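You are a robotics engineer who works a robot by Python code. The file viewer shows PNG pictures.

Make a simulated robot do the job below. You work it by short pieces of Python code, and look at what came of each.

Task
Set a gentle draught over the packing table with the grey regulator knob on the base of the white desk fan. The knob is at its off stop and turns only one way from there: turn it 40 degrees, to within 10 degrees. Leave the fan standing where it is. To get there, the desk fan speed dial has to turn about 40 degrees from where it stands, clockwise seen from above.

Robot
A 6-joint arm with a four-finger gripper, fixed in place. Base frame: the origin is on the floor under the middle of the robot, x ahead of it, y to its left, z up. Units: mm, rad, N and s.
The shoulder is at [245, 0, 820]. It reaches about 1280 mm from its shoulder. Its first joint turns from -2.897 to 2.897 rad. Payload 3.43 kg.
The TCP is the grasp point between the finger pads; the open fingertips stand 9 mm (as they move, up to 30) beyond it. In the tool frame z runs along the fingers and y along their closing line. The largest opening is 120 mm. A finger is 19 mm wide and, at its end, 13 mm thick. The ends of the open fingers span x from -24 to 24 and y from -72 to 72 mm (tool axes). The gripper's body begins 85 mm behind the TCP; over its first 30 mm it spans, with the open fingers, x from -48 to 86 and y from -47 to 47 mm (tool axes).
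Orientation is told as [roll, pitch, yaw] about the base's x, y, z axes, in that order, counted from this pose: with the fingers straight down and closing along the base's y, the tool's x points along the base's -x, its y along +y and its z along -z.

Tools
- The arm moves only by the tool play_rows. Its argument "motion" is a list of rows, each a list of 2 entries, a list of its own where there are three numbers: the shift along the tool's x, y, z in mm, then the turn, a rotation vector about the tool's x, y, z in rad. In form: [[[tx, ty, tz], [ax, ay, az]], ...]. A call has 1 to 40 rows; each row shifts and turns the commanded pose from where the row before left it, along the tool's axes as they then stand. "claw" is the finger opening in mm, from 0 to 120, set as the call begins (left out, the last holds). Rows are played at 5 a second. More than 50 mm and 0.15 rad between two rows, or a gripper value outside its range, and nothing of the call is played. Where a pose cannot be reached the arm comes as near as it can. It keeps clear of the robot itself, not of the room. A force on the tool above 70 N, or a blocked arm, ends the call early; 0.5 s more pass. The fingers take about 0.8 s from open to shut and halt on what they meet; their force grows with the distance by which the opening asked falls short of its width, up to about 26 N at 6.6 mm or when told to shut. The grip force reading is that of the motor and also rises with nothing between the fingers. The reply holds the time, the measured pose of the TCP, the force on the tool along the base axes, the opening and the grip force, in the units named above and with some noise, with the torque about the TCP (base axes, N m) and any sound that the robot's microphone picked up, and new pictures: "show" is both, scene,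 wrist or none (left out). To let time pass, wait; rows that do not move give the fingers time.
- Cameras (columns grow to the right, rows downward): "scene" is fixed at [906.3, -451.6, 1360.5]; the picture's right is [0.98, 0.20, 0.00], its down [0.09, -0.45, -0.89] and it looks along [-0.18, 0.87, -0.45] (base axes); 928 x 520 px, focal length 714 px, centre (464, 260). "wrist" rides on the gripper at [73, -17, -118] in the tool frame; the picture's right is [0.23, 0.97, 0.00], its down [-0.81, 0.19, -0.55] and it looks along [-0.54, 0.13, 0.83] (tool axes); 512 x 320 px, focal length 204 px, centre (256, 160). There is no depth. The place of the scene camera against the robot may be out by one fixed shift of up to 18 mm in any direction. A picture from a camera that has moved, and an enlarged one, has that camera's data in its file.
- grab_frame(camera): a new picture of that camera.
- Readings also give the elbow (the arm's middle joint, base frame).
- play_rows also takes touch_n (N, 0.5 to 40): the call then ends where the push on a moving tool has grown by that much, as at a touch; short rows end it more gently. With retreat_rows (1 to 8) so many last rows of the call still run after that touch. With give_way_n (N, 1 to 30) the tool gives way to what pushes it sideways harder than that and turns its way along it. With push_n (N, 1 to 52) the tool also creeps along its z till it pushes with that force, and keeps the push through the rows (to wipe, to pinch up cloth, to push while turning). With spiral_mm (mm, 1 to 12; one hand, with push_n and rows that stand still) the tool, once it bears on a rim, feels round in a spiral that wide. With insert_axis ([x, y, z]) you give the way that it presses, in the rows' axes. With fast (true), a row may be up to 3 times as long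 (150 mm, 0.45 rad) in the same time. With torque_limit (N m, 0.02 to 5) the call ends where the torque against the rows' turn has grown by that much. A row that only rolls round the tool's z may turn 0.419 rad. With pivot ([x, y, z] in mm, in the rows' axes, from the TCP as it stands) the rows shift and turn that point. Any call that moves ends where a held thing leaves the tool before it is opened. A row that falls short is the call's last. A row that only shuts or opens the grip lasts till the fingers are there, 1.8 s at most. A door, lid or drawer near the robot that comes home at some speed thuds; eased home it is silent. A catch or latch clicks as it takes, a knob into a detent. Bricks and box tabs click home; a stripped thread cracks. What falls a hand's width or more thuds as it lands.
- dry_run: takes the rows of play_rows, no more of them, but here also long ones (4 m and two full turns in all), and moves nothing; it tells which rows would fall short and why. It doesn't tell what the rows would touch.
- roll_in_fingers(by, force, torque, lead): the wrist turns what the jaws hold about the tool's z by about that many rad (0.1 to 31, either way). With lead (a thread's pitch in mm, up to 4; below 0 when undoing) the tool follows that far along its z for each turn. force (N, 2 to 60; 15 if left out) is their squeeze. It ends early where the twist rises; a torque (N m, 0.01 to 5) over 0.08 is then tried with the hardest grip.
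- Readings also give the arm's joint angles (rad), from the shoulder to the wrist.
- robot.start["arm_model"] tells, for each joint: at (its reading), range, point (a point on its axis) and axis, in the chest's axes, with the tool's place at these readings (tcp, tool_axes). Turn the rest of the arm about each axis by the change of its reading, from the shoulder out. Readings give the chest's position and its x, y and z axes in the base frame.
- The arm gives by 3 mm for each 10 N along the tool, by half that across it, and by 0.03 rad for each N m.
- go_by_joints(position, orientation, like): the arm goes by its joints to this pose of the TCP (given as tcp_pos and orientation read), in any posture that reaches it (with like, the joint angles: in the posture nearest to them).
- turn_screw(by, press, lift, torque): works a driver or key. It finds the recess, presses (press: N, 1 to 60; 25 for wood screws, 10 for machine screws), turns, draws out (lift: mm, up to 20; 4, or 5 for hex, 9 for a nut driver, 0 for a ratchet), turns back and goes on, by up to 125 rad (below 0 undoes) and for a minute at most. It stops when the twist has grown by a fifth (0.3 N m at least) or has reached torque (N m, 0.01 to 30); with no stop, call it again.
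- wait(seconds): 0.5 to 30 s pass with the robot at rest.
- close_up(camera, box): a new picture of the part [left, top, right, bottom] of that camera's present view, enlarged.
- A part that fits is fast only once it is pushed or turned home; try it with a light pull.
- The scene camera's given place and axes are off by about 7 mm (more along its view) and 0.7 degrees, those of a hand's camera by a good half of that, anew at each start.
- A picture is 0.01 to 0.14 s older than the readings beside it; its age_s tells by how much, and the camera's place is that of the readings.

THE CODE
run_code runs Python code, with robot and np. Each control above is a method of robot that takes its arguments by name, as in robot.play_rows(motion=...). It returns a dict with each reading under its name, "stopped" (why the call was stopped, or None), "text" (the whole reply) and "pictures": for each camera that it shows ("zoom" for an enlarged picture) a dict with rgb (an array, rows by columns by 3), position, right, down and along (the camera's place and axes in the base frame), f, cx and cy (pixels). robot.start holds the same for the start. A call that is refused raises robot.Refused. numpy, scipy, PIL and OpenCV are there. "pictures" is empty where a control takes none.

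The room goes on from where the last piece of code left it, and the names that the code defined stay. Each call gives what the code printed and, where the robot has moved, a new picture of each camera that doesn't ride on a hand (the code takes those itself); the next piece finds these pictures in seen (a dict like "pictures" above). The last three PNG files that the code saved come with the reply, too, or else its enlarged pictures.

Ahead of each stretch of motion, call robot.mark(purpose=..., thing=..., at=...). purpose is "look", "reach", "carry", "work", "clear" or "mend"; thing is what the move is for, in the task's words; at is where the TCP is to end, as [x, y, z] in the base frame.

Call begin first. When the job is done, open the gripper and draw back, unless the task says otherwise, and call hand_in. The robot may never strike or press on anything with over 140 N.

Request:
begin()

```text
The code runs in /workdir/runs/start0.
t: 0.0
tcp_pos: [539.8, 77.3, 1089.3]
orientation: [0.001, 0.0, 0.0]
contact_force: [-0.5, -0.6, 0.2]
torque: [0.0, -0.01, 0.01]
width: 119.8
gripper_force: 0.1
joint angles: [-0.269, -0.515, 0.0, 1.375, -0.002, 1.559, 0.269]
elbow: [8.5, -66.2, 1255.3]
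chest position: [256.1, 0.1, 816.3]
chest axes: [[0.9999, -0.0002, -0.0132], [0.0002, 1.0, 0.0], [0.0132, 0.0, 0.9999]]
at 0 s; pictures: scene
```

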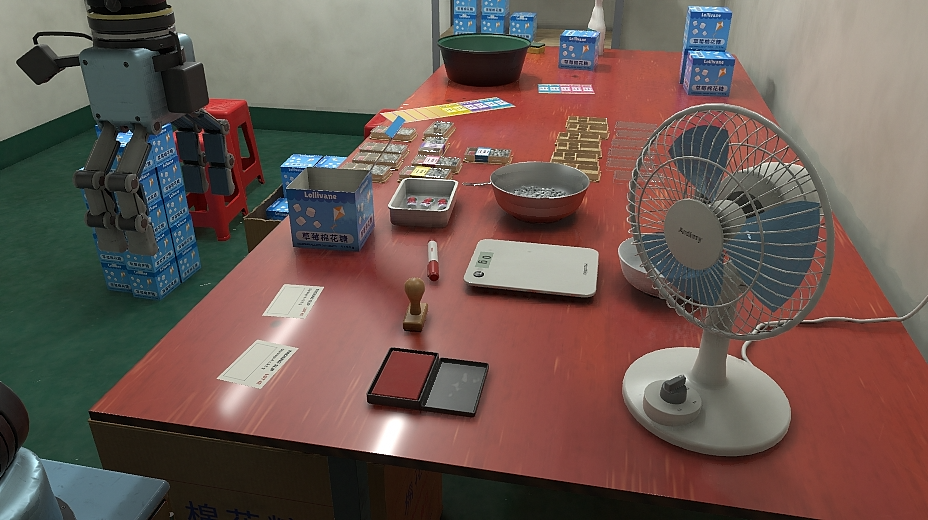

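```python
print({k:v for k,v in robot.start.items() if k!='pictures'})
for k,p in robot.start['pictures'].items():
    print(k,{a:b for a,b in p.items() if a!='rgb'})
z=robot.close_up(camera='scene',box=[620,350,740,440])
print(z['text'])
z1=z['pictures']['zoom']
print({a:b for a,b in z1.items() if a!='rgb'}, z1['rgb'].shape)
z=robot.close_up(camera='scene',box=[560,90,900,480])
z2=z['pictures']['zoom']
w=robot.grab_frame(camera='wrist')
w0=w['pictures']['wrist']
print({a:b for a,b in w0.items() if a!='rgb'})
from PIL import Image
Image.fromarray(z1['rgb']).save('a.png');Image.fromarray(z2['rgb']).save('b.png');Image.fromarray(w0['rgb']).save('c.png')
```

```text
{'stopped': None, 'text': 't: 0.0\ntcp_pos: [539.8, 77.3, 1089.3]\norientation: [0.001, 0.0, 0.0]\ncontact_force: [-0.5, -0.6, 0.2]\ntorque: [0.0, -0.01, 0.01]\nwidth: 119.8\ngripper_force: 0.1\njoint angles: [-0.269, -0.515, 0.0, 1.375, -0.002, 1.559, 0.269]\nelbow: [8.5, -66.2, 1255.3]\nchest position: [256.1, 0.1, 816.3]\nchest axes: [[0.9999, -0.0002, -0.0132], [0.0002, 1.0, 0.0], [0.0132, 0.0, 0.9999]]', 't': 0.0, 'tcp_pos': [539.8, 77.3, 1089.3], 'orientation': [0.001, 0.0, 0.0], 'contact_force': [-0.5, -0.6, 0.2], 'torque': [0.0, -0.01, 0.01], 'width': 119.8, 'gripper_force': 0.1, 'joint angles': [-0.269, -0.515, 0.0, 1.375, -0.002, 1.559, 0.269], 'elbow': [8.5, -66.2, 1255.3], 'chest position': [256.1, 0.1, 816.3], 'chest axes': [[0.9999, -0.0002, -0.0132], [0.0002, 1.0, 0.0], [0.0132, 0.0, 0.9999]], 'arm_model': {'at': [-0.2693, -0.51417, 0.0, 1.37514, -0.00244, 1.55788, 0.26913], 'range': [[-2.86234, 2.86234], [-0.90757, 1.46608], [0.0, 0.0], [0.48869, 2.9147], [-2.86234, 2.86234], [-2.00713, 2.00713], [-3.00197, 3.00197]], 'point': [[-8.7, 0.0, -156.6], [-10.9, 0.0, 3.4], [-83.4, -19.6, 132.6], [-252.7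, -65.2, 434.0], [163.8, 50.1, 525.5], [260.2, 76.7, 526.7], [261.9, 76.8, 461.8]], 'axis': [[0.0132, 0.0, -0.9999], [0.0, 0.0, 0.0], [0.0, 0.0, 0.0], [0.0, 0.0, 0.0], [0.9639, 0.2661, 0.0127], [-0.266, 0.964, -0.006], [0.0263, 0.0011, -0.9997]], 'slides': [False, False, False, False, False, False, False], 'tcp': [266.6, 77.0, 283.8], 'tool_axes': [[-0.9997, -0.0002, -0.0263], [-0.0002, 1.0, 0.0011], [0.0263, 0.0011, -0.9997]]}}
scene {'position': array([ 906.3, -451.6, 1360.5]), 'right': array([0.9794, 0.202 , 0.    ]), 'down': array([ 0.0919, -0.4455, -0.8905]), 'along': array([-0.1799,  0.8722, -0.4549]), 'f': 714.3, 'cx': 464.0, 'cy': 260.0, 'age_s': 0.029}
wrist {'position': array([ 468.2,   58.8, 1206.9]), 'right': array([-0.2308,  0.973 ,  0.003 ]), 'down': array([0.8102, 0.1905, 0.5545]), 'along': array([ 0.5389,  0.1304, -0.8322]), 'f': 203.8, 'cx': 256.0, 'cy': 160.0, 'age_s': 0.015}
5.78 times; it has an f, cx and cy of its own
{'position': array([ 906.3, -451.6, 1360.5]), 'right': array([0.9794, 0.202 , 0.    ]), 'down': array([ 0.0919, -0.4455, -0.8905]), 'along': array([-0.1799,  0.8722, -0.4549]), 'f': 4127.3, 'cx': -784.0, 'cy': -520.0, 'age_s': 0.029} (520, 928, 3)
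{'position': array([ 468.2,   58.8, 1206.9]), 'right': array([-0.2308,  0.973 ,  0.003 ]), 'down': array([0.8102, 0.1905, 0.5545]), 'along': array([ 0.5389,  0.1304, -0.8322]), 'f': 203.8, 'cx': 256.0, 'cy': 160.0, 'age_s': 0.015}
at 0 s; pictures: a.png, b.png, c.png
```

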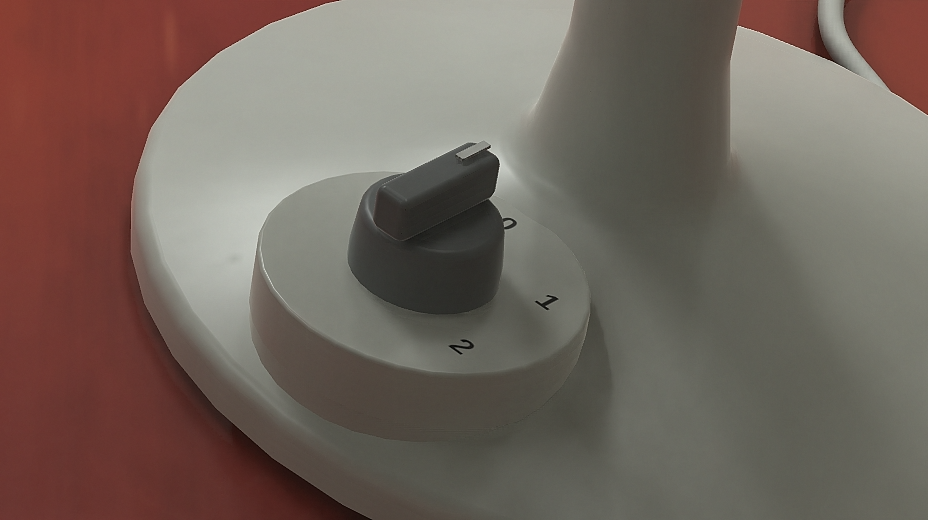

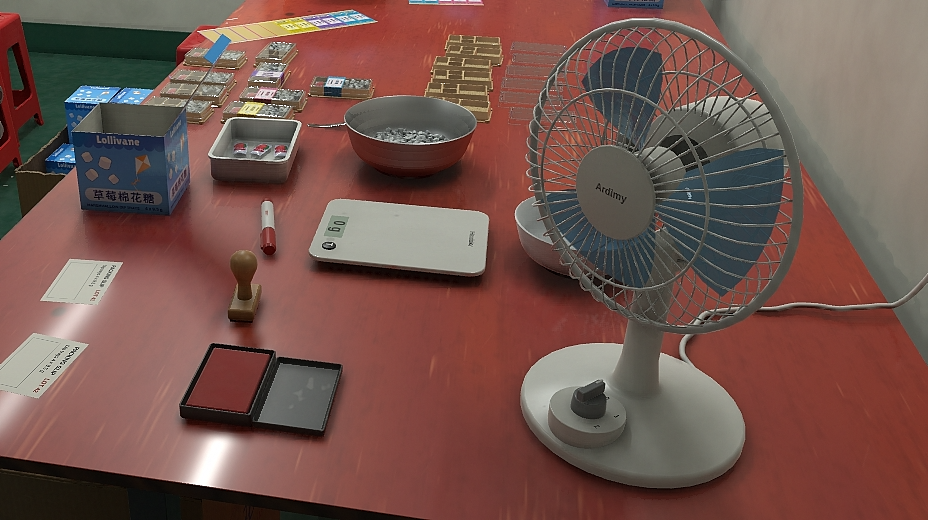

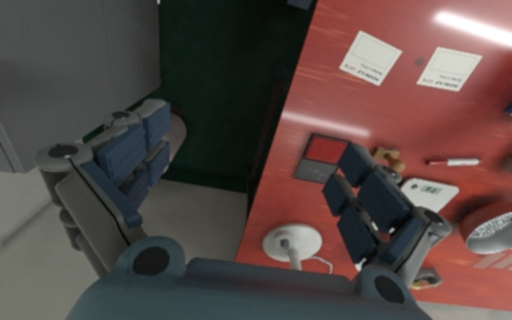

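```python
wz=robot.close_up(camera='wrist',box=[250,215,335,270])['pictures']['zoom']
wz2=robot.close_up(camera='wrist',box=[280,20,500,200])['pictures']['zoom']
sz=robot.close_up(camera='scene',box=[200,270,520,440])['pictures']['zoom']
for p in (wz,wz2,sz): print({a:b for a,b in p.items() if a!='rgb'},p['rgb'].shape)
Image.fromarray(wz['rgb']).save('a.png');Image.fromarray(wz2['rgb']).save('b.png');Image.fromarray(sz['rgb']).save('c.png')
```

```text
{'position': array([ 468.2,   58.8, 1206.9]), 'right': array([-0.2308,  0.973 ,  0.003 ]), 'down': array([0.8102, 0.1905, 0.5545]), 'along': array([ 0.5389,  0.1304, -0.8322]), 'f': 1185.8, 'cx': 43.6, 'cy': -320.0, 'age_s': 0.015} (320, 512, 3)
{'position': array([ 468.2,   58.8, 1206.9]), 'right': array([-0.2308,  0.973 ,  0.003 ]), 'down': array([0.8102, 0.1905, 0.5545]), 'along': array([ 0.5389,  0.1304, -0.8322]), 'f': 362.3, 'cx': 56.9, 'cy': 248.9, 'age_s': 0.015} (320, 512, 3)
{'position': array([ 906.3, -451.6, 1360.5]), 'right': array([0.9794, 0.202 , 0.    ]), 'down': array([ 0.0919, -0.4455, -0.8905]), 'along': array([-0.1799,  0.8722, -0.4549]), 'f': 2071.6, 'cx': 765.6, 'cy': -15.5, 'age_s': 0.029} (520, 928, 3)
at 0 s; pictures: a.png, b.png, c.png
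```

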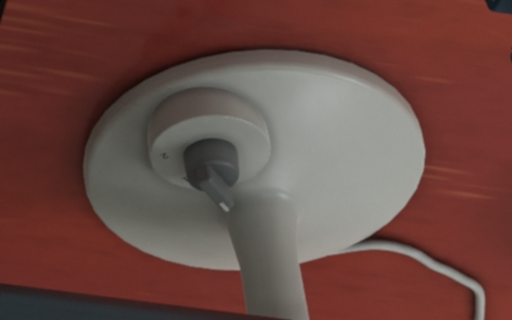

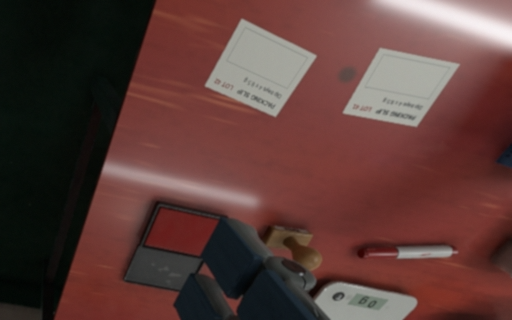

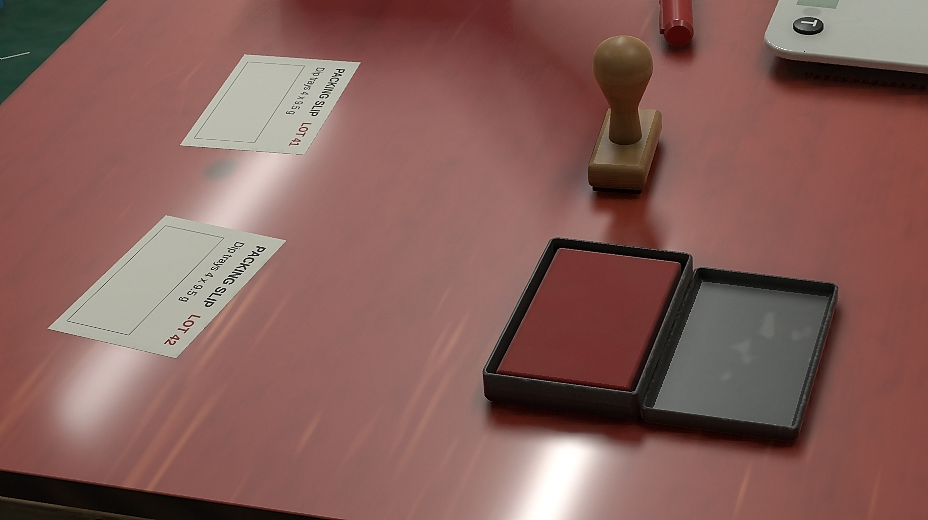

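```python
def ray(p,u,v):
    d=np.array(p['along'])+np.array(p['right'])*(u-p['cx'])/p['f']+np.array(p['down'])*(v-p['cy'])/p['f']
    return np.array(p['position'],float),d/np.linalg.norm(d)
def tri(*rs):
    A=np.zeros((3,3));b=np.zeros(3)
    for o,d in rs:
        M=np.eye(3)-np.outer(d,d);A+=M;b+=M@o
    x=np.linalg.solve(A,b)
    return x.round(1),[round(float(np.linalg.norm(np.cross(x-o,d))),1) for o,d in rs]
def onz(p,u,v,z):
    o,d=ray(p,u,v);return o+d*(z-o[2])/d[2]
def proj(p,X):
    X=np.asarray(X,float)-p['position'];zz=X@p['along']
    return np.stack([p['cx']+p['f']*(X@p['right'])/zz,p['cy']+p['f']*(X@p['down'])/zz],-1)
print('mark',tri(ray(z1,474,150),ray(wz,225,207)))
print('2',tri(ray(z1,461,346),ray(wz,165,156)))
for a,b in [((48,328),(241,19)),((166,215),(317,56)),((286,240),(276,117)),((177,358),(205,86)),((180,146),(380,48)),((245,55),(460,64)),((360,62),(416,127)),((304,154),(343,113))]:
    print(tri(ray(sz,*a),ray(wz2,*b)))
print(tri(ray(sz,486,371),ray(wz2,157,202)),tri(ray(sz,797,433),ray(wz2,124,281)))
```

```text
mark (array([1020.6,  293.2,  837.1]), [4.5, 4.5])
2 (array([1019.7,  261.4,  811. ]), [3.8, 3.8])
(array([434.9, 232.7, 795.8]), [1.7, 1.7])
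(array([447.2, 322.4, 799.3]), [0.1, 0.1])
(array([510.4, 318.6, 795.2]), [0.8, 0.8])
(array([498.5, 228.2, 791.6]), [0.8, 0.8])
(array([427.5, 377.5, 802.4]), [1.2, 1.2])
(array([422.3, 465.6, 805.5]), [3.3, 3.3])
(array([485.3, 474.3, 802.4]), [4.1, 4.1])
(array([490.3, 386.4, 798.9]), [2.3, 2.3])
(array([638.5, 231.3, 799.6]), [4.2, 4.2]) (array([776.5, 237.3, 785.1]), [2.3, 2.3])
at 0 s; pictures: none, as the robot has not moved
```

```python
g1=robot.close_up(camera='scene',box=[0,0,300,280])['pictures']['zoom']
f1=robot.close_up(camera='scene',box=[610,95,850,350])['pictures']['zoom']
g2=robot.close_up(camera='scene',box=[60,150,250,270])['pictures']['zoom']
Image.fromarray(g1['rgb']).save('a.png');Image.fromarray(f1['rgb']).save('b.png');Image.fromarray(g2['rgb']).save('c.png')
```

```text
at 0 s; pictures: a.png, b.png, c.png
```

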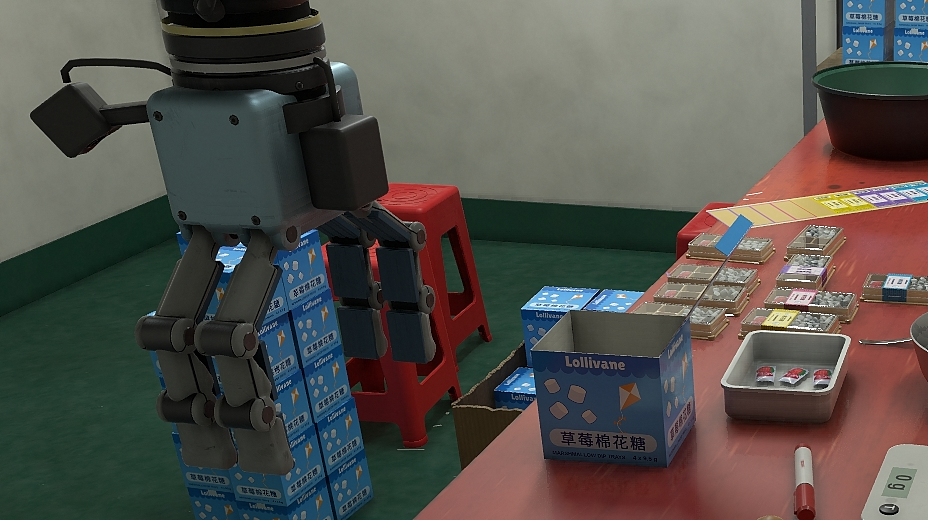

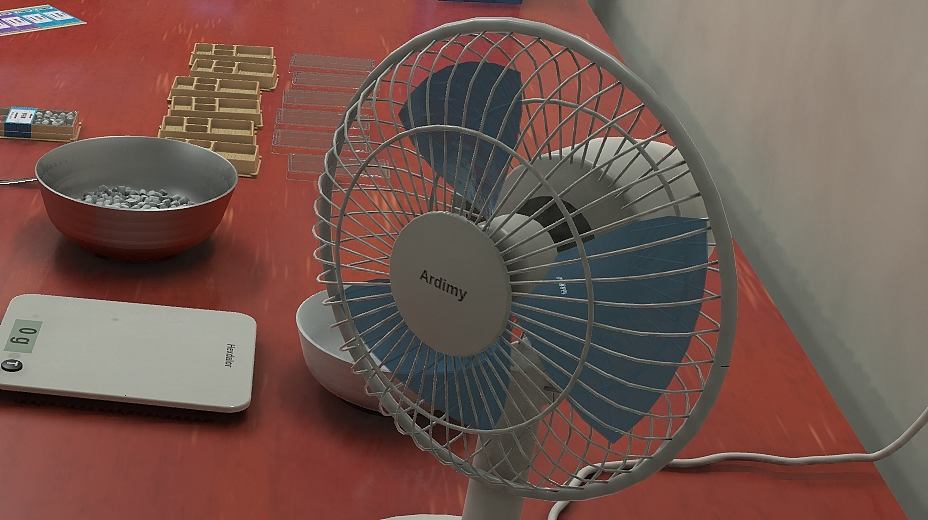

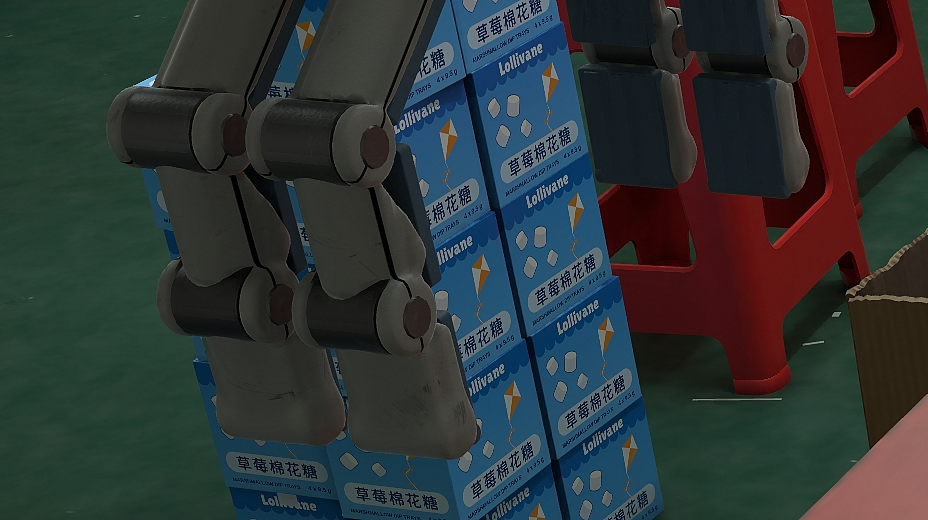

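```python
for X in [(515.8,137.3,1080.3),(534.8,137.3,1080.3),(544.8,137.3,1080.3),(563.8,137.3,1080.3),(515.8,5.3,1080.3),(563.8,5.3,1080.3),(563.8,17.3,1080.3)]:
    print(X,proj(g2,X).round(0))
print(g2['f'])
k1=robot.close_up(camera='scene',box=[640,365,710,430])['pictures']['zoom']
print(k1['f'])
b1=robot.close_up(camera='scene',box=[610,325,810,465])['pictures']['zoom']
wk=robot.close_up(camera='wrist',box=[268,230,308,256])['pictures']['zoom']
print(wk['f'])
Image.fromarray(k1['rgb']).save('a.png');Image.fromarray(b1['rgb']).save('b.png');Image.fromarray(wk['rgb']).resize((1024,640),Image.LANCZOS).save('c.png')
```

```text
(515.8, 137.3, 1080.3) [656. 265.]
(534.8, 137.3, 1080.3) [732. 271.]
(544.8, 137.3, 1080.3) [772. 275.]
(563.8, 137.3, 1080.3) [849. 282.]
(515.8, 5.3, 1080.3) [297. 529.]
(563.8, 5.3, 1080.3) [522. 553.]
(563.8, 17.3, 1080.3) [557. 524.]
3095.5
5714.8
2508.5
at 0 s; pictures: a.png, b.png, c.png
```

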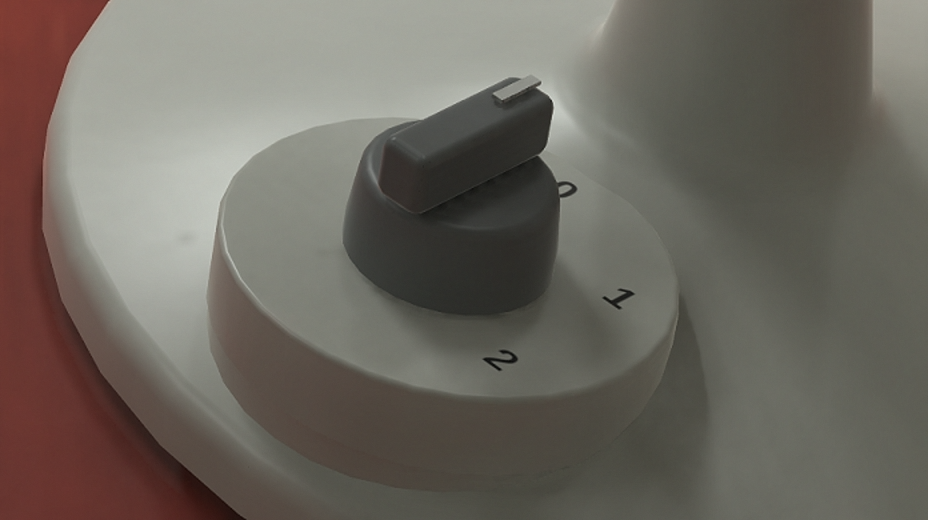

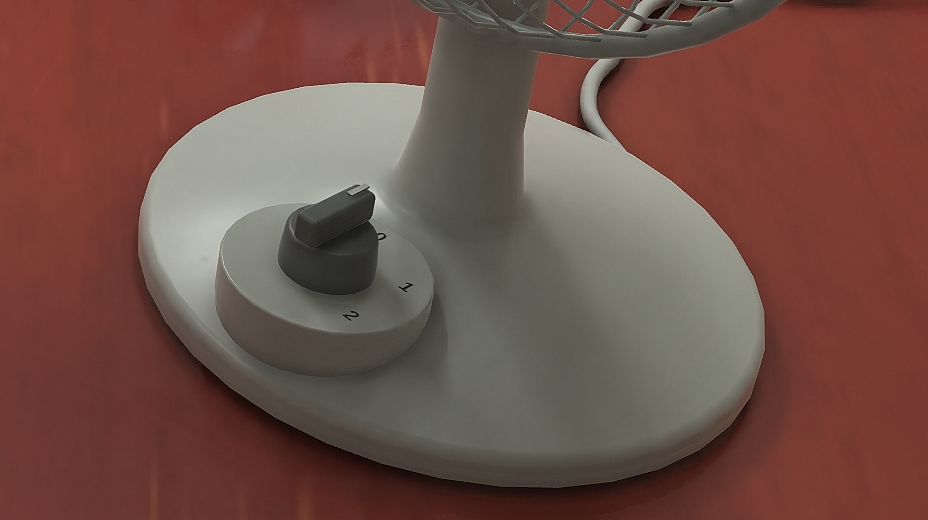

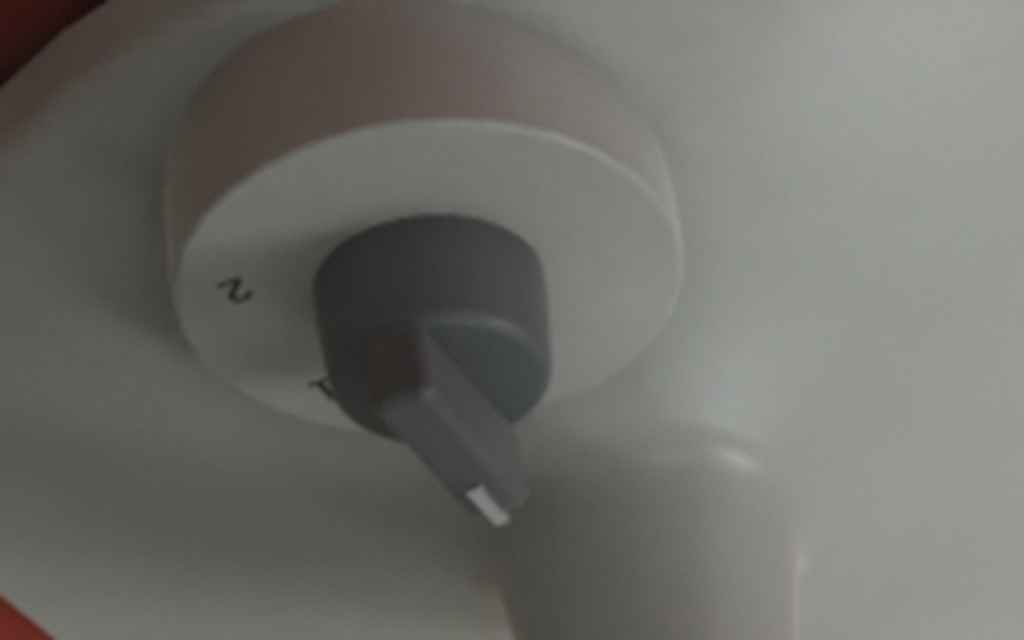

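```python
from scipy.optimize import least_squares
from scipy.spatial.transform import Rotation as Rot
def adj(p,d):
    R=Rot.from_rotvec(d[3:6]).as_matrix()
    q=dict(p);q['position']=p['position']+d[:3]
    for k in('right','down','along'):q[k]=R@p[k]
    return q
slips=[((48,328),(241,19)),((166,215),(317,56)),((286,240),(276,117)),((177,358),(205,86)),((180,146),(380,48)),((245,55),(460,64)),((360,62),(416,127)),((304,154),(343,113))]
free=[((k1,(517,89)),(wk,(488/2,505/2))),((k1,(500,360)),(wk,(235/2,291/2)))]
known=[((515.8,137.3,1080.3),(597,182)),((534.8,137.3,1080.3),(675,187)),((544.8,137.3,1080.3),(709,192)),((563.8,137.3,1080.3),(790,197))]
def res(x):
    ds,dw,zt=x[:6],x[6:12],x[12]
    r=list(ds[:3]/10)+list(ds[3:]/0.008)+list(dw[:3]/3)+list(dw[3:]/0.005)
    P=x[13:29].reshape(8,2);F=x[29:].reshape(-1,3)
    for (a,b),xy in zip(slips,P):
        X=[*xy,zt]
        r+=list((proj(adj(sz,ds),X)-a)/1.5)+list((proj(adj(wz2,dw),X)-b)/1.0)
    for ((p,a),(q,b)),X in zip(free,F):
        r+=list((proj(adj(p,ds),X)-a)/3)+list((proj(adj(q,dw),X)-b)/2)
    for X,a in known: r+=list((proj(adj(g2,ds),X)-a)/10)
    return np.array(r)
x0=np.r_[np.zeros(12),795,np.array([onz(sz,*a,795)[:2] for a,b in slips]).ravel(),1020,293,837,1020,261,811]
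s=least_squares(res,x0,x_scale='jac')
np.set_printoptions(suppress=True,precision=3,linewidth=150)
sd=np.sqrt(np.diag(np.linalg.inv(s.jac.T@s.jac)))
print(s.cost,s.x[:13],s.x[29:],sd[12],sd[29:]);print(s.fun.round(1))
ds,dw=s.x[:6],s.x[6:12]
P=s.x[13:29].reshape(8,2);print(P,[np.linalg.norm(P[i]-P[(i+1)%4]) for i in range(4)])
```

```text
3.6993076935877234 [  9.024  -0.012  -9.699  -0.01   -0.007  -0.003  -0.314  -0.526  -0.884   0.      0.002  -0.    754.476] [1038.235  298.38   817.499 1037.505  265.761  791.081] 5.5440394741064765 [6.549 5.835 5.551 6.543 5.551 5.887]
[ 0.9 -0.  -1.  -1.3 -0.9 -0.4 -0.1 -0.2 -0.3  0.   0.5 -0.1 -0.2  0.1  0.2  0.3  0.1 -0.2 -0.1 -0.1  0.2 -0.1 -0.2 -0.4 -0.1 -0.3 -0.2  0.1 -0.2
 -0.3 -0.2  0.2 -0.3 -0.1  0.   0.4  0.4  0.8  0.5 -0.3  0.1  0.2  0.2 -0.1 -0.   0.1  0.1  0.1  0.1 -0.2 -0.1 -0.2 -0.1  0.  -0.3  0.2  0.4  0.
  0.   0.2]
[[431.765 251.183]
 [443.523 350.14 ]
 [512.212 341.929]
 [500.685 243.106]
 [420.981 412.897]
 [413.945 512.077]
 [483.245 516.88 ]
 [489.775 418.436]] [np.float64(99.65317178662887), np.float64(69.17832038099472), np.float64(99.49300426598394), np.float64(69.39141100574099)]
at 0 s; pictures: none, as the robot has not moved
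```

```python
K=adj(k1,ds);W=adj(wk,dw);F1=adj(f1,ds);B1=adj(b1,ds)
def circ(pts):
    pts=np.array(pts)[:,:2]
    f=lambda c:np.linalg.norm(pts-c[:2],axis=1)-c[2]
    s=least_squares(f,[*pts.mean(0),20]);return s.x,np.abs(s.fun).max()
zp=791
print('plate',circ([onz(K,*a,zp) for a in [(219,220),(240,170),(300,130),(370,118),(640,208),(678,280),(655,350),(580,388),(500,397),(400,383),(300,340),(240,285)]]))
print('plateW',circ([onz(W,a[0]/2,a[1]/2,zp) for a in [(175,285),(210,210),(300,148),(440,120),(580,145),(660,200),(682,260),(640,350),(250,395)]]))
print('boss',circ([onz(K,*a,zp+1) for a in [(344,245),(365,278),(410,303),(470,315),(520,307),(550,283)]]))
print('bossW',circ([onz(W,a[0]/2,a[1]/2,zp+1) for a in [(315,285),(345,240),(430,213),(500,225),(540,265)]]))
for n,a in dict(n0=(566,189),n1=(620,298),n2=(500,360)).items(): print(n,onz(K,*a,zp))
for a in [(493,95),(503,103),(541,82),(531,75)]: print('mark',onz(K,*a,817.5))
for a in [(388,137),(422,160),(551,96),(515,77)]: print('bar',onz(K,*a,816))
for a in [(385,195),(420,213),(541,152)]: print('barlow',onz(K,*a,806))
for a in [(383,405),(427,388),(525,495),(480,520)]: print('barW',onz(W,a[0]/2,a[1]/2,816))
print('base',[onz(B1,*a,765).round(0) for a in [(140,220),(200,120),(370,83),(600,135),(720,225),(764,330),(700,425),(550,460),(380,430),(200,335)]])
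# cage rim
rim=[(480,20),(560,33),(640,88),(700,170),(729,270),(722,370),(680,450),(620,487),(560,497),(490,480),(400,50),(440,27),(350,115),(326,200)]
ring=[(440,128),(520,160),(575,230),(591,310),(570,390),(500,432),(420,410),(360,340),(335,240),(360,158)]
hub=[(440,211),(490,238),(512,300),(495,345),(465,356),(415,330),(390,270),(405,228)]
def cres(x):
    c=x[:3];az,el=x[3:5];n=np.array([np.cos(az)*np.cos(el),np.sin(az)*np.cos(el),np.sin(el)]);r=[]
    for pts,off,R in((rim,0,x[5]),(ring,x[6],x[7]),(hub,x[8],x[9])):
        cc=c+n*off
        for a in pts:
            o,d=ray(F1,*a);X=o+d*((cc-o)@n)/(d@n);r.append(np.linalg.norm(X-cc)-R)
    r.append((c[:2]-[1033,288])@np.array([-np.sin(az),np.cos(az)]))
    return r
s2=least_squares(cres,[1050,310,1000,np.radians(-120),0,125,40,80,45,35]);print(s2.x,np.degrees(s2.x[3:5]),np.abs(s2.fun).max())
```

```text
plate (array([1031.012,  290.542,   34.42 ]), np.float64(0.5405410315344383))
plateW (array([1029.631,  290.661,   34.174]), np.float64(0.20753176260641482))
boss (array([1030.857,  290.032,   15.853]), np.float64(0.19902378148315591))
bossW (array([1028.916,  290.357,   15.241]), np.float64(0.046330277408960896))
n0 [1050.24   310.632  791.   ]
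n1 [1056.407  284.631  791.   ]
n2 [1037.474  265.774  791.   ]
mark [1034.549  296.176  817.5  ]
mark [1035.927  294.414  817.5  ]
mark [1041.996  301.09   817.5  ]
mark [1040.606  302.611  817.5  ]
bar [1018.57   284.151  816.   ]
bar [1023.356  279.391  816.   ]
bar [1043.617  299.855  816.   ]
bar [1038.5    303.696  816.   ]
barlow [1019.395  282.996  806.   ]
barlow [1024.418  279.579  806.   ]
barlow [1043.503  298.899  806.   ]
barW [1022.445  279.087  816.   ]
barW [1017.646  283.536  816.   ]
barW [1037.212  303.361  816.   ]
barW [1043.926  299.319  816.   ]
base [array([973., 338., 765.]), array([994., 405., 765.]), array([1059.,  443.,  765.]), array([1141.,  426.,  765.]), array([1176.,  378.,  765.]), array([1180.,  320.,  765.]), array([1150.,  266.,  765.]), array([1101.,  239.,  765.]), array([1049.,  243.,  765.]), array([993., 278., 765.])]
[1049.113  303.563 1020.94    -2.371   -0.028  130.891   38.198   84.043   40.565   39.878] [-135.855   -1.595] 2.561134690527197
at 0 s; pictures: none, as the robot has not moved
```

```python
R0=np.diag([-1.,1,-1])
def RM(o): return Rot.from_euler('xyz',o).as_matrix()@R0
def rows_from(poses):
    out=[]
    for (p,R),(q,S) in zip(poses[:-1],poses[1:]):
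        out.append([(R.T@(q-p)).tolist(),Rot.from_matrix(R.T@S).as_rotvec().tolist()])
    return out
def line(a,b,n,ease=True):
    (p,R),(q,S)=a,b;rv=Rot.from_matrix(R.T@S).as_rotvec()
    t=np.linspace(0,1,n+1)
    if ease:t=t*t*(3-2*t)
    return [(p+(q-p)*u,R@Rot.from_rotvec(rv*u).as_matrix()) for u in t]
def arc(a,c,ang,n):
    p,R=a;t=np.linspace(0,1,n+1);t=t*t*(3-2*t);out=[]
    for u in t:
        Z=Rot.from_rotvec([0,0,ang*u]).as_matrix();out.append((c+Z@(p-c),Z@R))
    return out
th=np.radians(68);yaw=np.radians(45.5)
C=np.array([1030.5,290.5,806.])
Rg=RM([0,-th,yaw]);h=np.array([np.cos(yaw),np.sin(yaw),0])
pg=C+h*9+[0,0,1.5]-Rg@np.array([24,0,29.])
ppre=pg-Rg[:,2]*60
cur=(np.array(robot.start['tcp_pos']),RM(robot.start['orientation']))
print(pg,ppre)
path=line(cur,(ppre,Rg),18)
rows=rows_from(path)
print(max(np.linalg.norm(r[0]) for r in rows),max(np.linalg.norm(r[1]) for r in rows))
allp=path+line((ppre,Rg),(pg,Rg),4)[1:]+arc((pg,Rg),C,np.radians(-42),12)[1:]
print(robot.dry_run(motion=rows_from(allp))['text'])
# clearance to cage
cc=s2.x[:3];n=np.array([np.cos(s2.x[3]),np.sin(s2.x[3]),0])
def box(x,y,z): return np.array(np.meshgrid(np.linspace(*x,8),np.linspace(*y,8),np.linspace(*z,8))).reshape(3,-1).T
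G=np.vstack([box((-26,26),(-45,45),(-85,0)),box((-24,24),(-30,30),(0,30)),box((-48,86),(-47,47),(-115,-85)),box((-55,100),(-50,50),(-165,-115)),box((-55,55),(-55,55),(-300,-165))])
def cage(Pw):
    d=Pw-cc;a=d@n;r=np.linalg.norm(d-np.outer(a,n),axis=1)
    return (np.hypot(np.maximum(np.abs(a)-16,0),np.maximum(r-108,0))-25).min()
print([(round(cage(p+G@R.T)),round((p+G@R.T)[:,2].min())) for p,R in allp[12:]])
print('column',onz(B1,455,195,785))
```

```text
[1024.263  284.154  840.616] [985.271 244.475 863.092]
43.72277649208751 0.11623676458314244
every row is in reach
[(117, 882), (88, 867), (64, 854), (46, 840), (34, 826), (28, 817), (27, 813), (24, 810), (24, 802), (22, 794), (22, 791), (22, 791), (22, 791), (22, 791), (22, 791), (22, 791), (21, 791), (21, 791), (20, 791), (20, 791), (17, 791), (15, 791), (14, 791)]
column [1078.66  348.14  785.  ]
at 0 s; pictures: scene
```

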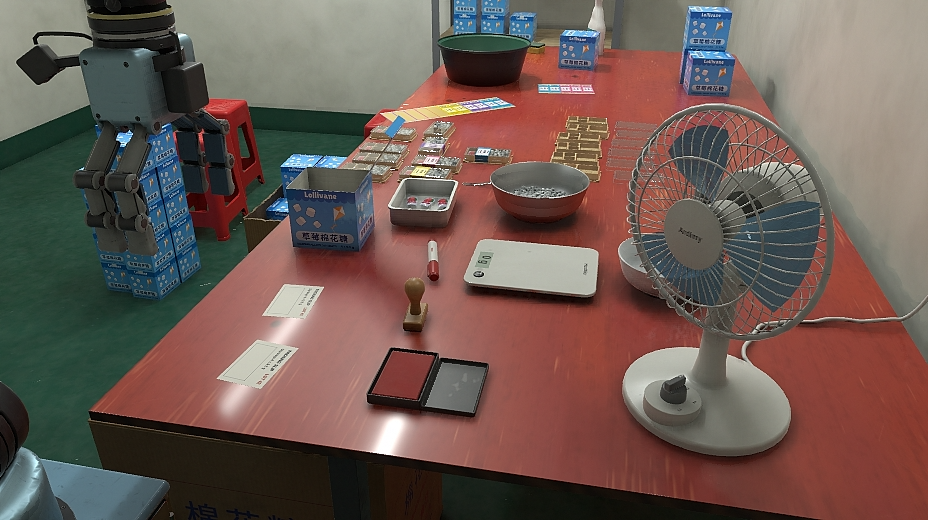

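```python
ppre=pg-h*58+[0,0,12]
robot.mark(purpose='reach',thing='grey regulator knob',at=ppre.round(1).tolist())
r=robot.play_rows(motion=rows_from(line(cur,(ppre,Rg),18)),claw=32,show='wrist')
print(r['text'])
w1=r['pictures']['wrist'];r1=r
print({a:b for a,b in w1.items() if a!='rgb'})
u,v=proj(w1,C);print(u,v)
w1z=robot.close_up(camera='wrist',box=[int(u-64),int(v-40),int(u+64),int(v+40)])['pictures']['zoom']
s1z=robot.close_up(camera='scene',box=[580,330,740,430])['pictures']['zoom']
Image.fromarray(w1['rgb']).resize((1024,640),Image.LANCZOS).save('a.png');Image.fromarray(w1z['rgb']).resize((1024,640),Image.LANCZOS).save('b.png');Image.fromarray(s1z['rgb']).save('c.png')
```

```text
t: 4.6
tcp_pos: [983.9, 242.5, 854.3]
orientation: [0.0, -1.185, 0.796]
contact_force: [-0.1, -0.1, -0.2]
torque: [0.0, 0.04, -0.02]
width: 31.6
gripper_force: 0.0
joint angles: [-0.143, 0.368, 0.0, 2.409, 0.995, 0.738, -1.133]
elbow: [421.0, 24.6, 1283.0]
joints allow a turn about the tool's z of: [4.014, -1.745]
chest position: [256.2, 0.1, 816.3]
chest axes: [[0.9999, -0.0001, -0.0133], [0.0001, 1.0, 0.0], [0.0133, 0.0, 0.9999]]
{'position': array([901.1, 131.2, 830.7]), 'right': array([-0.757,  0.618, -0.213]), 'down': array([-0.282, -0.014,  0.959]), 'along': array([0.59 , 0.786, 0.185]), 'f': 203.8, 'cx': 256.0, 'cy': 160.0, 'age_s': 0.046}
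262.0087981020952 95.38114444220662
at 5 s; pictures: scene, a.png, b.png, c.png
```

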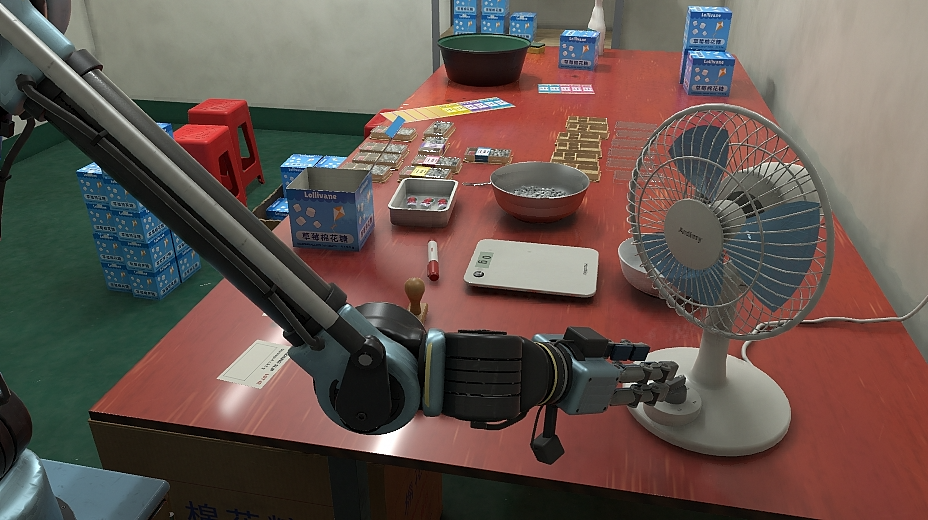

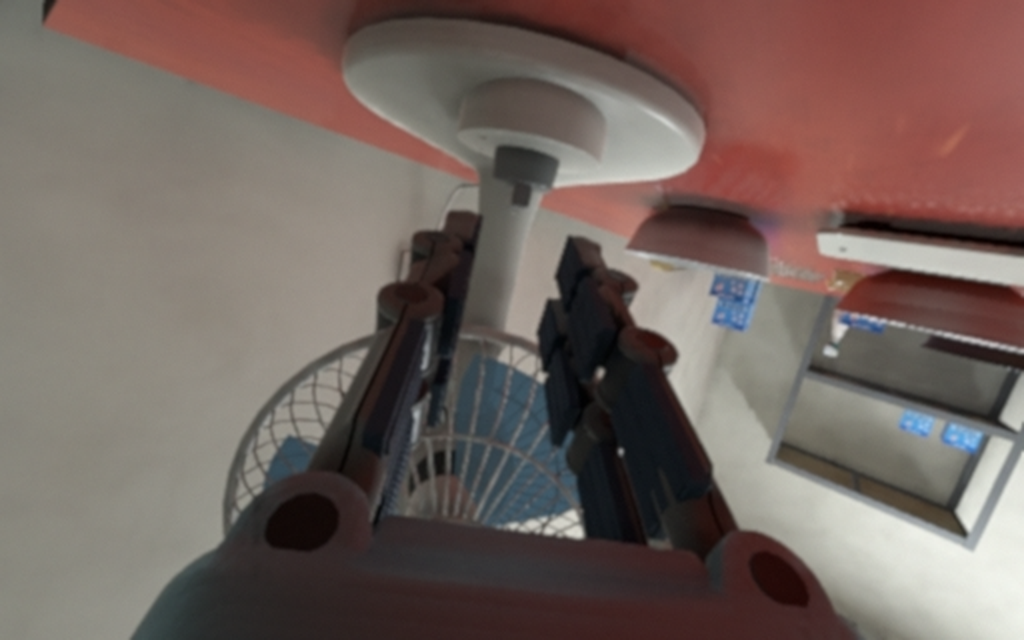

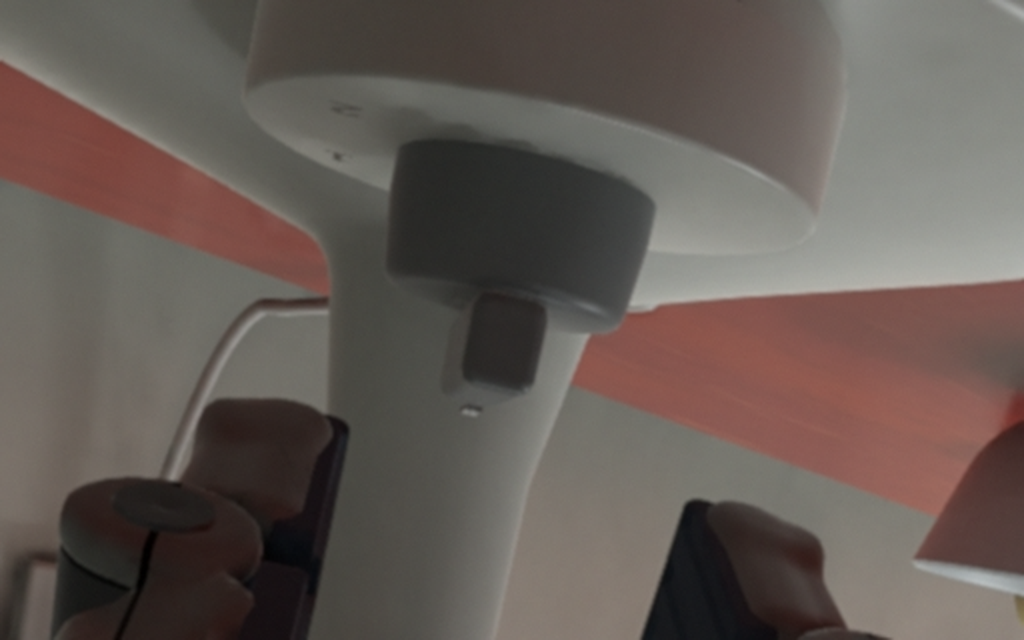

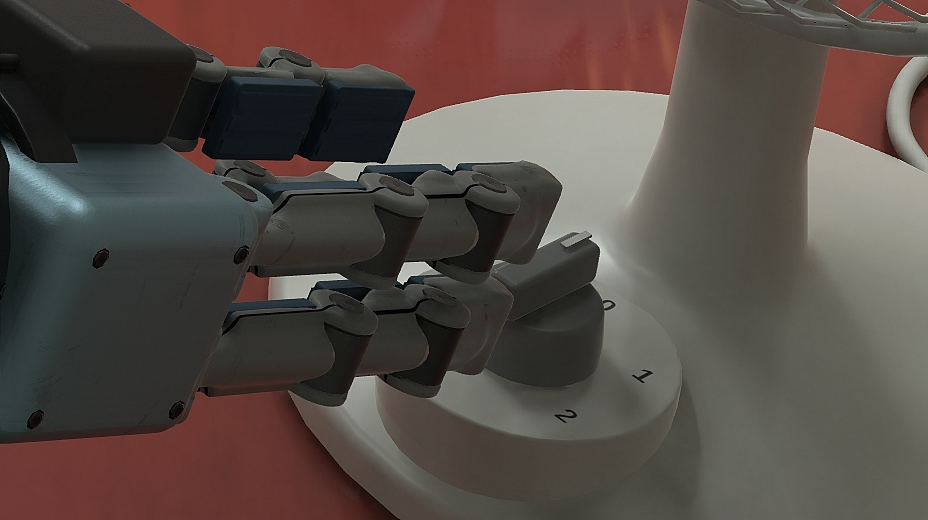

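```python
Rs=RM(robot.start['orientation']);p1=np.array(r1['tcp_pos']);R1=RM(r1['orientation'])
def wadj(p,d,R): return adj(p,np.r_[R@d[:3],R@d[3:]])
free2=[((517,89),(488/2,505/2),(470/2,410/2)),((500,360),(235/2,291/2),(345/2,110/2)),((620,298),None,(337/2,156/2))]
def res2(x):
    ds,dw,zt=x[:6],x[6:12],x[12]
    r=list(ds[:3]/10)+list(ds[3:]/0.008)+list(dw[:3]/3)+list(dw[3:]/0.005)
    P=x[13:29].reshape(8,2);F=x[29:38].reshape(-1,3);zf,yf,xf=x[38:41]
    for (a,b),xy in zip(slips,P):
        X=[*xy,zt]
        r+=list((proj(adj(sz,ds),X)-a)/1.5)+list((proj(wadj(wz2,dw,Rs),X)-b)/1.0)
    for (a,b,c),X in zip(free2,F):
        r+=list((proj(adj(k1,ds),X)-a)/3)+list((proj(wadj(w1z,dw,R1),X)-c)/1.5)
        if b:r+=list((proj(wadj(wk,dw,Rs),X)-b)/3)
    for X,a in known: r+=list((proj(adj(g2,ds),X)-a)/10)
    for X,a in [((xf,-yf,zf),(347/2,420/2)),((xf,yf,zf),(690/2,501/2))]: r+=list((proj(wadj(w1z,dw,R1),p1+R1@X)-a)/2)
    for X,a in [((-xf,yf,zf),(415,90)),((-29+xf,yf,zf),(386,163))]: r+=list((proj(adj(s1z,ds),p1+R1@X)-a)/3)
    r+=[(zf-29.5)/1.5,(yf-15.8)/1,(xf-23.7)/.5]
    return np.array(r)
x0=np.r_[s.x[:6],np.zeros(6),s.x[12:],1056,285,791,29.5,15.8,24]
s3=least_squares(res2,x0,x_scale='jac');sd=np.sqrt(np.diag(np.linalg.inv(s3.jac.T@s3.jac)))
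print(s3.cost,s3.x[:13],s3.x[29:],sd[29:]);print(s3.fun.round(1))
ds,dw=s3.x[:6],s3.x[6:12];K=adj(k1,ds);W1=wadj(w1z,dw,R1);W=wadj(wk,dw,Rs)
zp=(s3.x[34]+s3.x[37])/2;zm=s3.x[31]
pc=circ([onz(K,*a,zp) for a in [(219,220),(240,170),(300,130),(370,118),(640,208),(678,280),(655,350),(580,388),(500,397),(400,383),(300,340),(240,285)]]);print(pc)
bc=circ([onz(K,*a,zp+1) for a in [(344,245),(365,278),(410,303),(470,315),(520,307),(550,283)]]);print(bc)
Cx=(pc[0][:2]+bc[0][:2])/2
print('mark dir',np.degrees(np.arctan2(*(s3.x[29:31]-Cx)[::-1])))
l=np.array([-h[1],h[0],0]);C3=np.r_[Cx,0]
def onpl(p,u,v,off):
    o,d=ray(p,u,v);X=o+d*((C3+h*off-o)@h)/(d@h);return round((X-C3)@l,1),round(X[2],1)
for nme,a,off in [('bar near end low L',(474,294),-14),('low R',(548,305),-14),('top L',(462,380),-14),('top R',(533,393),-14),('boss top L',(388,268),0),('boss top R',(622,322),0),('boss bot L',(398,152),0),('boss bot R',(655,208),0),('plate L',(245,95),0),('plate R',(818,222),0)]:
    print(nme,onpl(W1,a[0]/2,a[1]/2,off))
```

```text
5.267327653135543 [  8.931  -3.434  -7.983  -0.011  -0.008  -0.006   1.253   0.9     2.769  -0.001   0.002   0.001 751.315] [1041.879  301.24   813.631 1041.057  268.419  786.848 1060.249  287.272  786.702   29.051   16.276   23.696] [1.09  1.336 0.741 1.187 1.237 0.878 1.239 1.379 0.889 1.355 0.286 0.346]
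[ 0.9 -0.3 -0.8 -1.4 -0.9 -0.7  0.4  0.3  0.9 -0.2  0.3  0.3  0.1  0.2  0.1 -0.1  0.1 -0.1 -0.1 -0.2  0.2 -0.2 -0.2 -0.4 -0.  -0.3 -0.3 -0.1 -0.2
 -0.3 -0.1  0.2 -0.5 -0.1  0.   0.6  0.2  0.7  0.4 -0.1  0.1  0.2  0.1 -0.   0.   0.1  0.1  0.  -0.   0.2  0.1 -0.1  0.   0.  -0.1 -0.2  0.1  0.4
  0.2  0.2 -0.2 -0.  -0.3  0.1  0.3 -0.  -0.1  0.2  0.1  0.3 -0.2 -0.6  0.1  0.  -0.4 -0.7 -0.3  0.5 -0. ]
(array([1034.577,  293.492,   34.737]), np.float64(0.5603840801958455))
(array([1034.417,  293.009,   16.011]), np.float64(0.20431168069174177))
mark dir 47.26250356531799
bar near end low L (np.float64(-4.0), np.float64(802.8))
low R (np.float64(4.5), np.float64(802.1))
top L (np.float64(-3.3), np.float64(812.3))
top R (np.float64(5.0), np.float64(811.9))
boss top L (np.float64(-13.8), np.float64(800.3))
boss top R (np.float64(15.5), np.float64(800.1))
boss bot L (np.float64(-15.3), np.float64(787.2))
boss bot R (np.float64(16.4), np.float64(786.3))
plate L (np.float64(-34.1), np.float64(785.1))
plate R (np.float64(36.6), np.float64(783.2))
at 5 s; pictures: none, as the robot has not moved
```

```python
C=np.array([1034.15,293.6,802.])
pg=C+h*11+[0,0,1.7]-Rg@np.array([24,0,29.])
robot.mark(purpose='reach',thing='grey regulator knob',at=pg.round(1).tolist())
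r=robot.play_rows(motion=rows_from(line((p1,R1),(pg,R1),7)),show='wrist');r2=r
print(pg);print(r['text'])
def look(r):
    w=r['pictures']['wrist'];u,v=proj(w,C+[0,0,5])
    a=robot.close_up(camera='wrist',box=[int(u-64),int(v-40),int(u+64),int(v+40)])['pictures']['zoom']
    b=robot.close_up(camera='scene',box=[590,320,782,428])['pictures']['zoom']
    Image.fromarray(w['rgb']).resize((1024,640),Image.LANCZOS).save('a.png');Image.fromarray(a['rgb']).resize((1024,640),Image.LANCZOS).save('b.png');Image.fromarray(b['rgb']).save('c.png')
    return w,a,b
w2,w2z,s2z=look(r)
```

```text
[1029.315  288.68   836.816]
t: 6.5
tcp_pos: [1028.6, 288.7, 836.7]
orientation: [-0.002, -1.185, 0.796]
contact_force: [-0.2, 0.0, 0.0]
torque: [0.01, -0.02, 0.04]
width: 31.6
gripper_force: 0.0
joint angles: [-0.206, 0.471, 0.0, 2.393, 0.953, 0.686, -1.079]
elbow: [467.4, 45.8, 1265.7]
joints allow a turn about the tool's z of: [4.014, -1.92]
chest position: [256.3, 0.1, 816.2]
chest axes: [[0.9999, -0.0001, -0.0134], [0.0001, 1.0, 0.0], [0.0134, 0.0, 0.9999]]
at 6 s; pictures: scene, a.png, b.png, c.png
```

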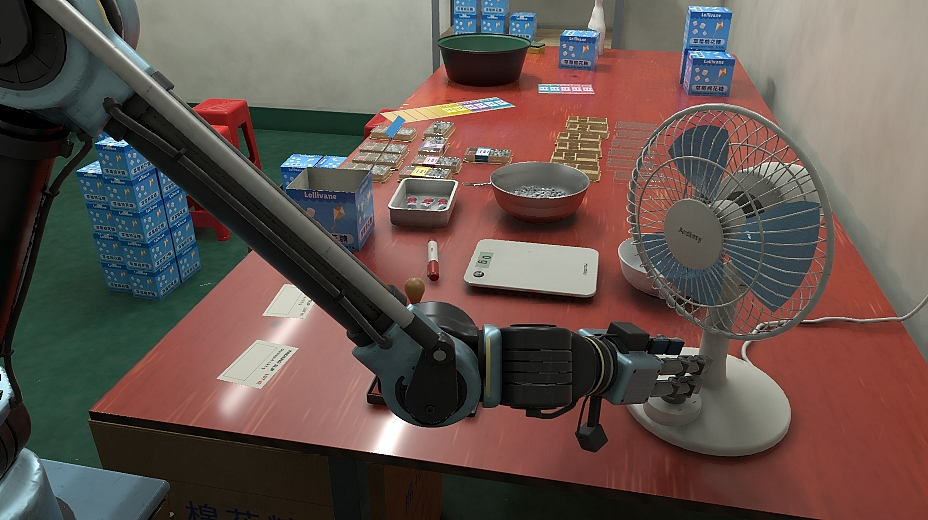

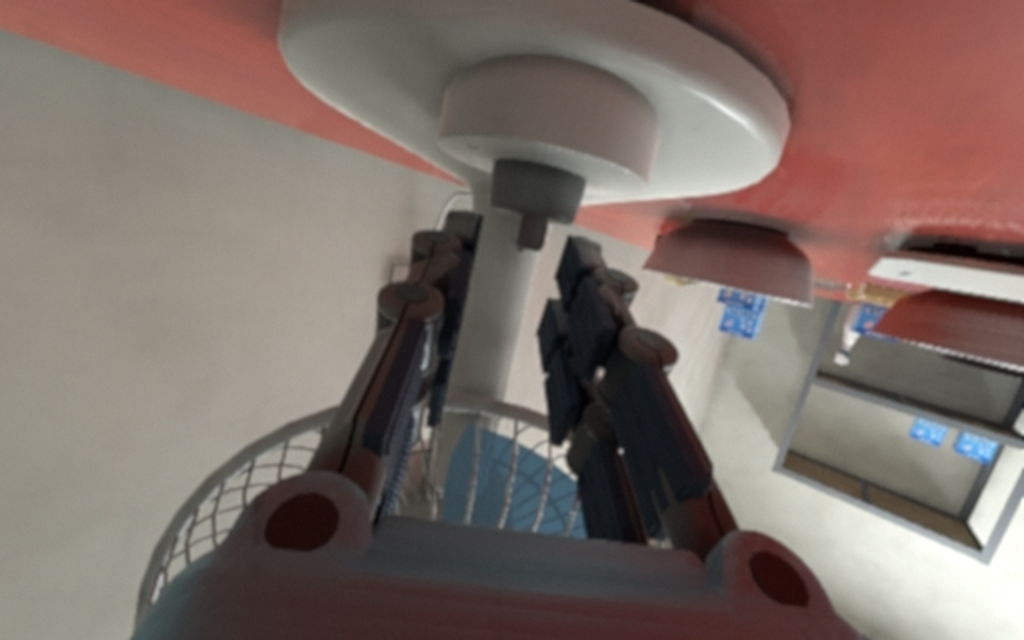

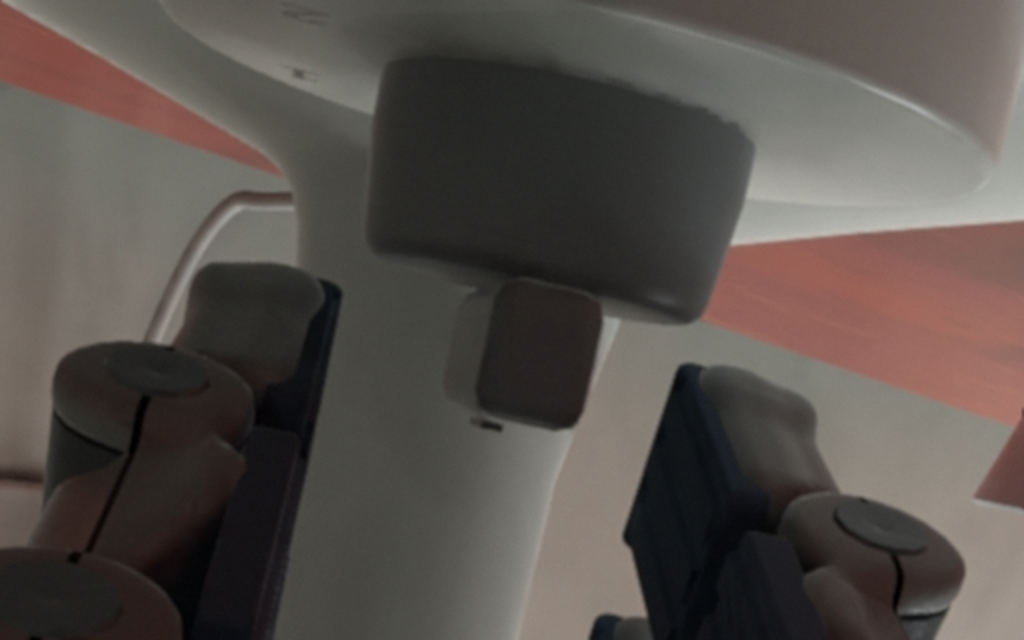

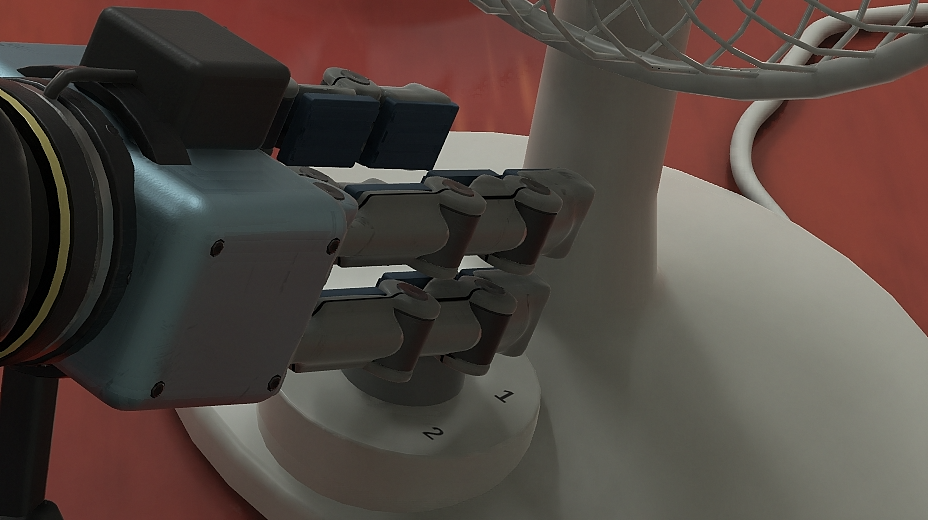

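```python
robot.mark(purpose='reach',thing='grey regulator knob',at=pg.round(1).tolist())
r=robot.play_rows(motion=[[[0,-0.5,0],[0,0,0]],[[0,0,0],[0,0,0]],[[0,0,0],[0,0,0]]],claw=0,show='wrist');r3=r
print(r['text'])
w3,w3z,s3z=look(r)
```

```text
t: 7.6
tcp_pos: [1029.5, 289.1, 836.1]
orientation: [0.002, -1.185, 0.794]
contact_force: [1.3, 0.2, 0.8]
mean force: [0.96, -0.25, 0.55]
torque: [0.03, -0.07, 0.0]
width: 9.0
gripper_force: 25.8
joint angles: [-0.204, 0.473, 0.0, 2.393, 0.953, 0.686, -1.077]
elbow: [465.9, 46.2, 1264.4]
joints allow a turn about the tool's z of: [4.014, -1.92]
chest position: [256.3, 0.1, 816.2]
chest axes: [[0.9999, -0.0001, -0.0134], [0.0001, 1.0, 0.0], [0.0134, 0.0, 0.9999]]
at 8 s; pictures: scene, a.png, b.png, c.png
```

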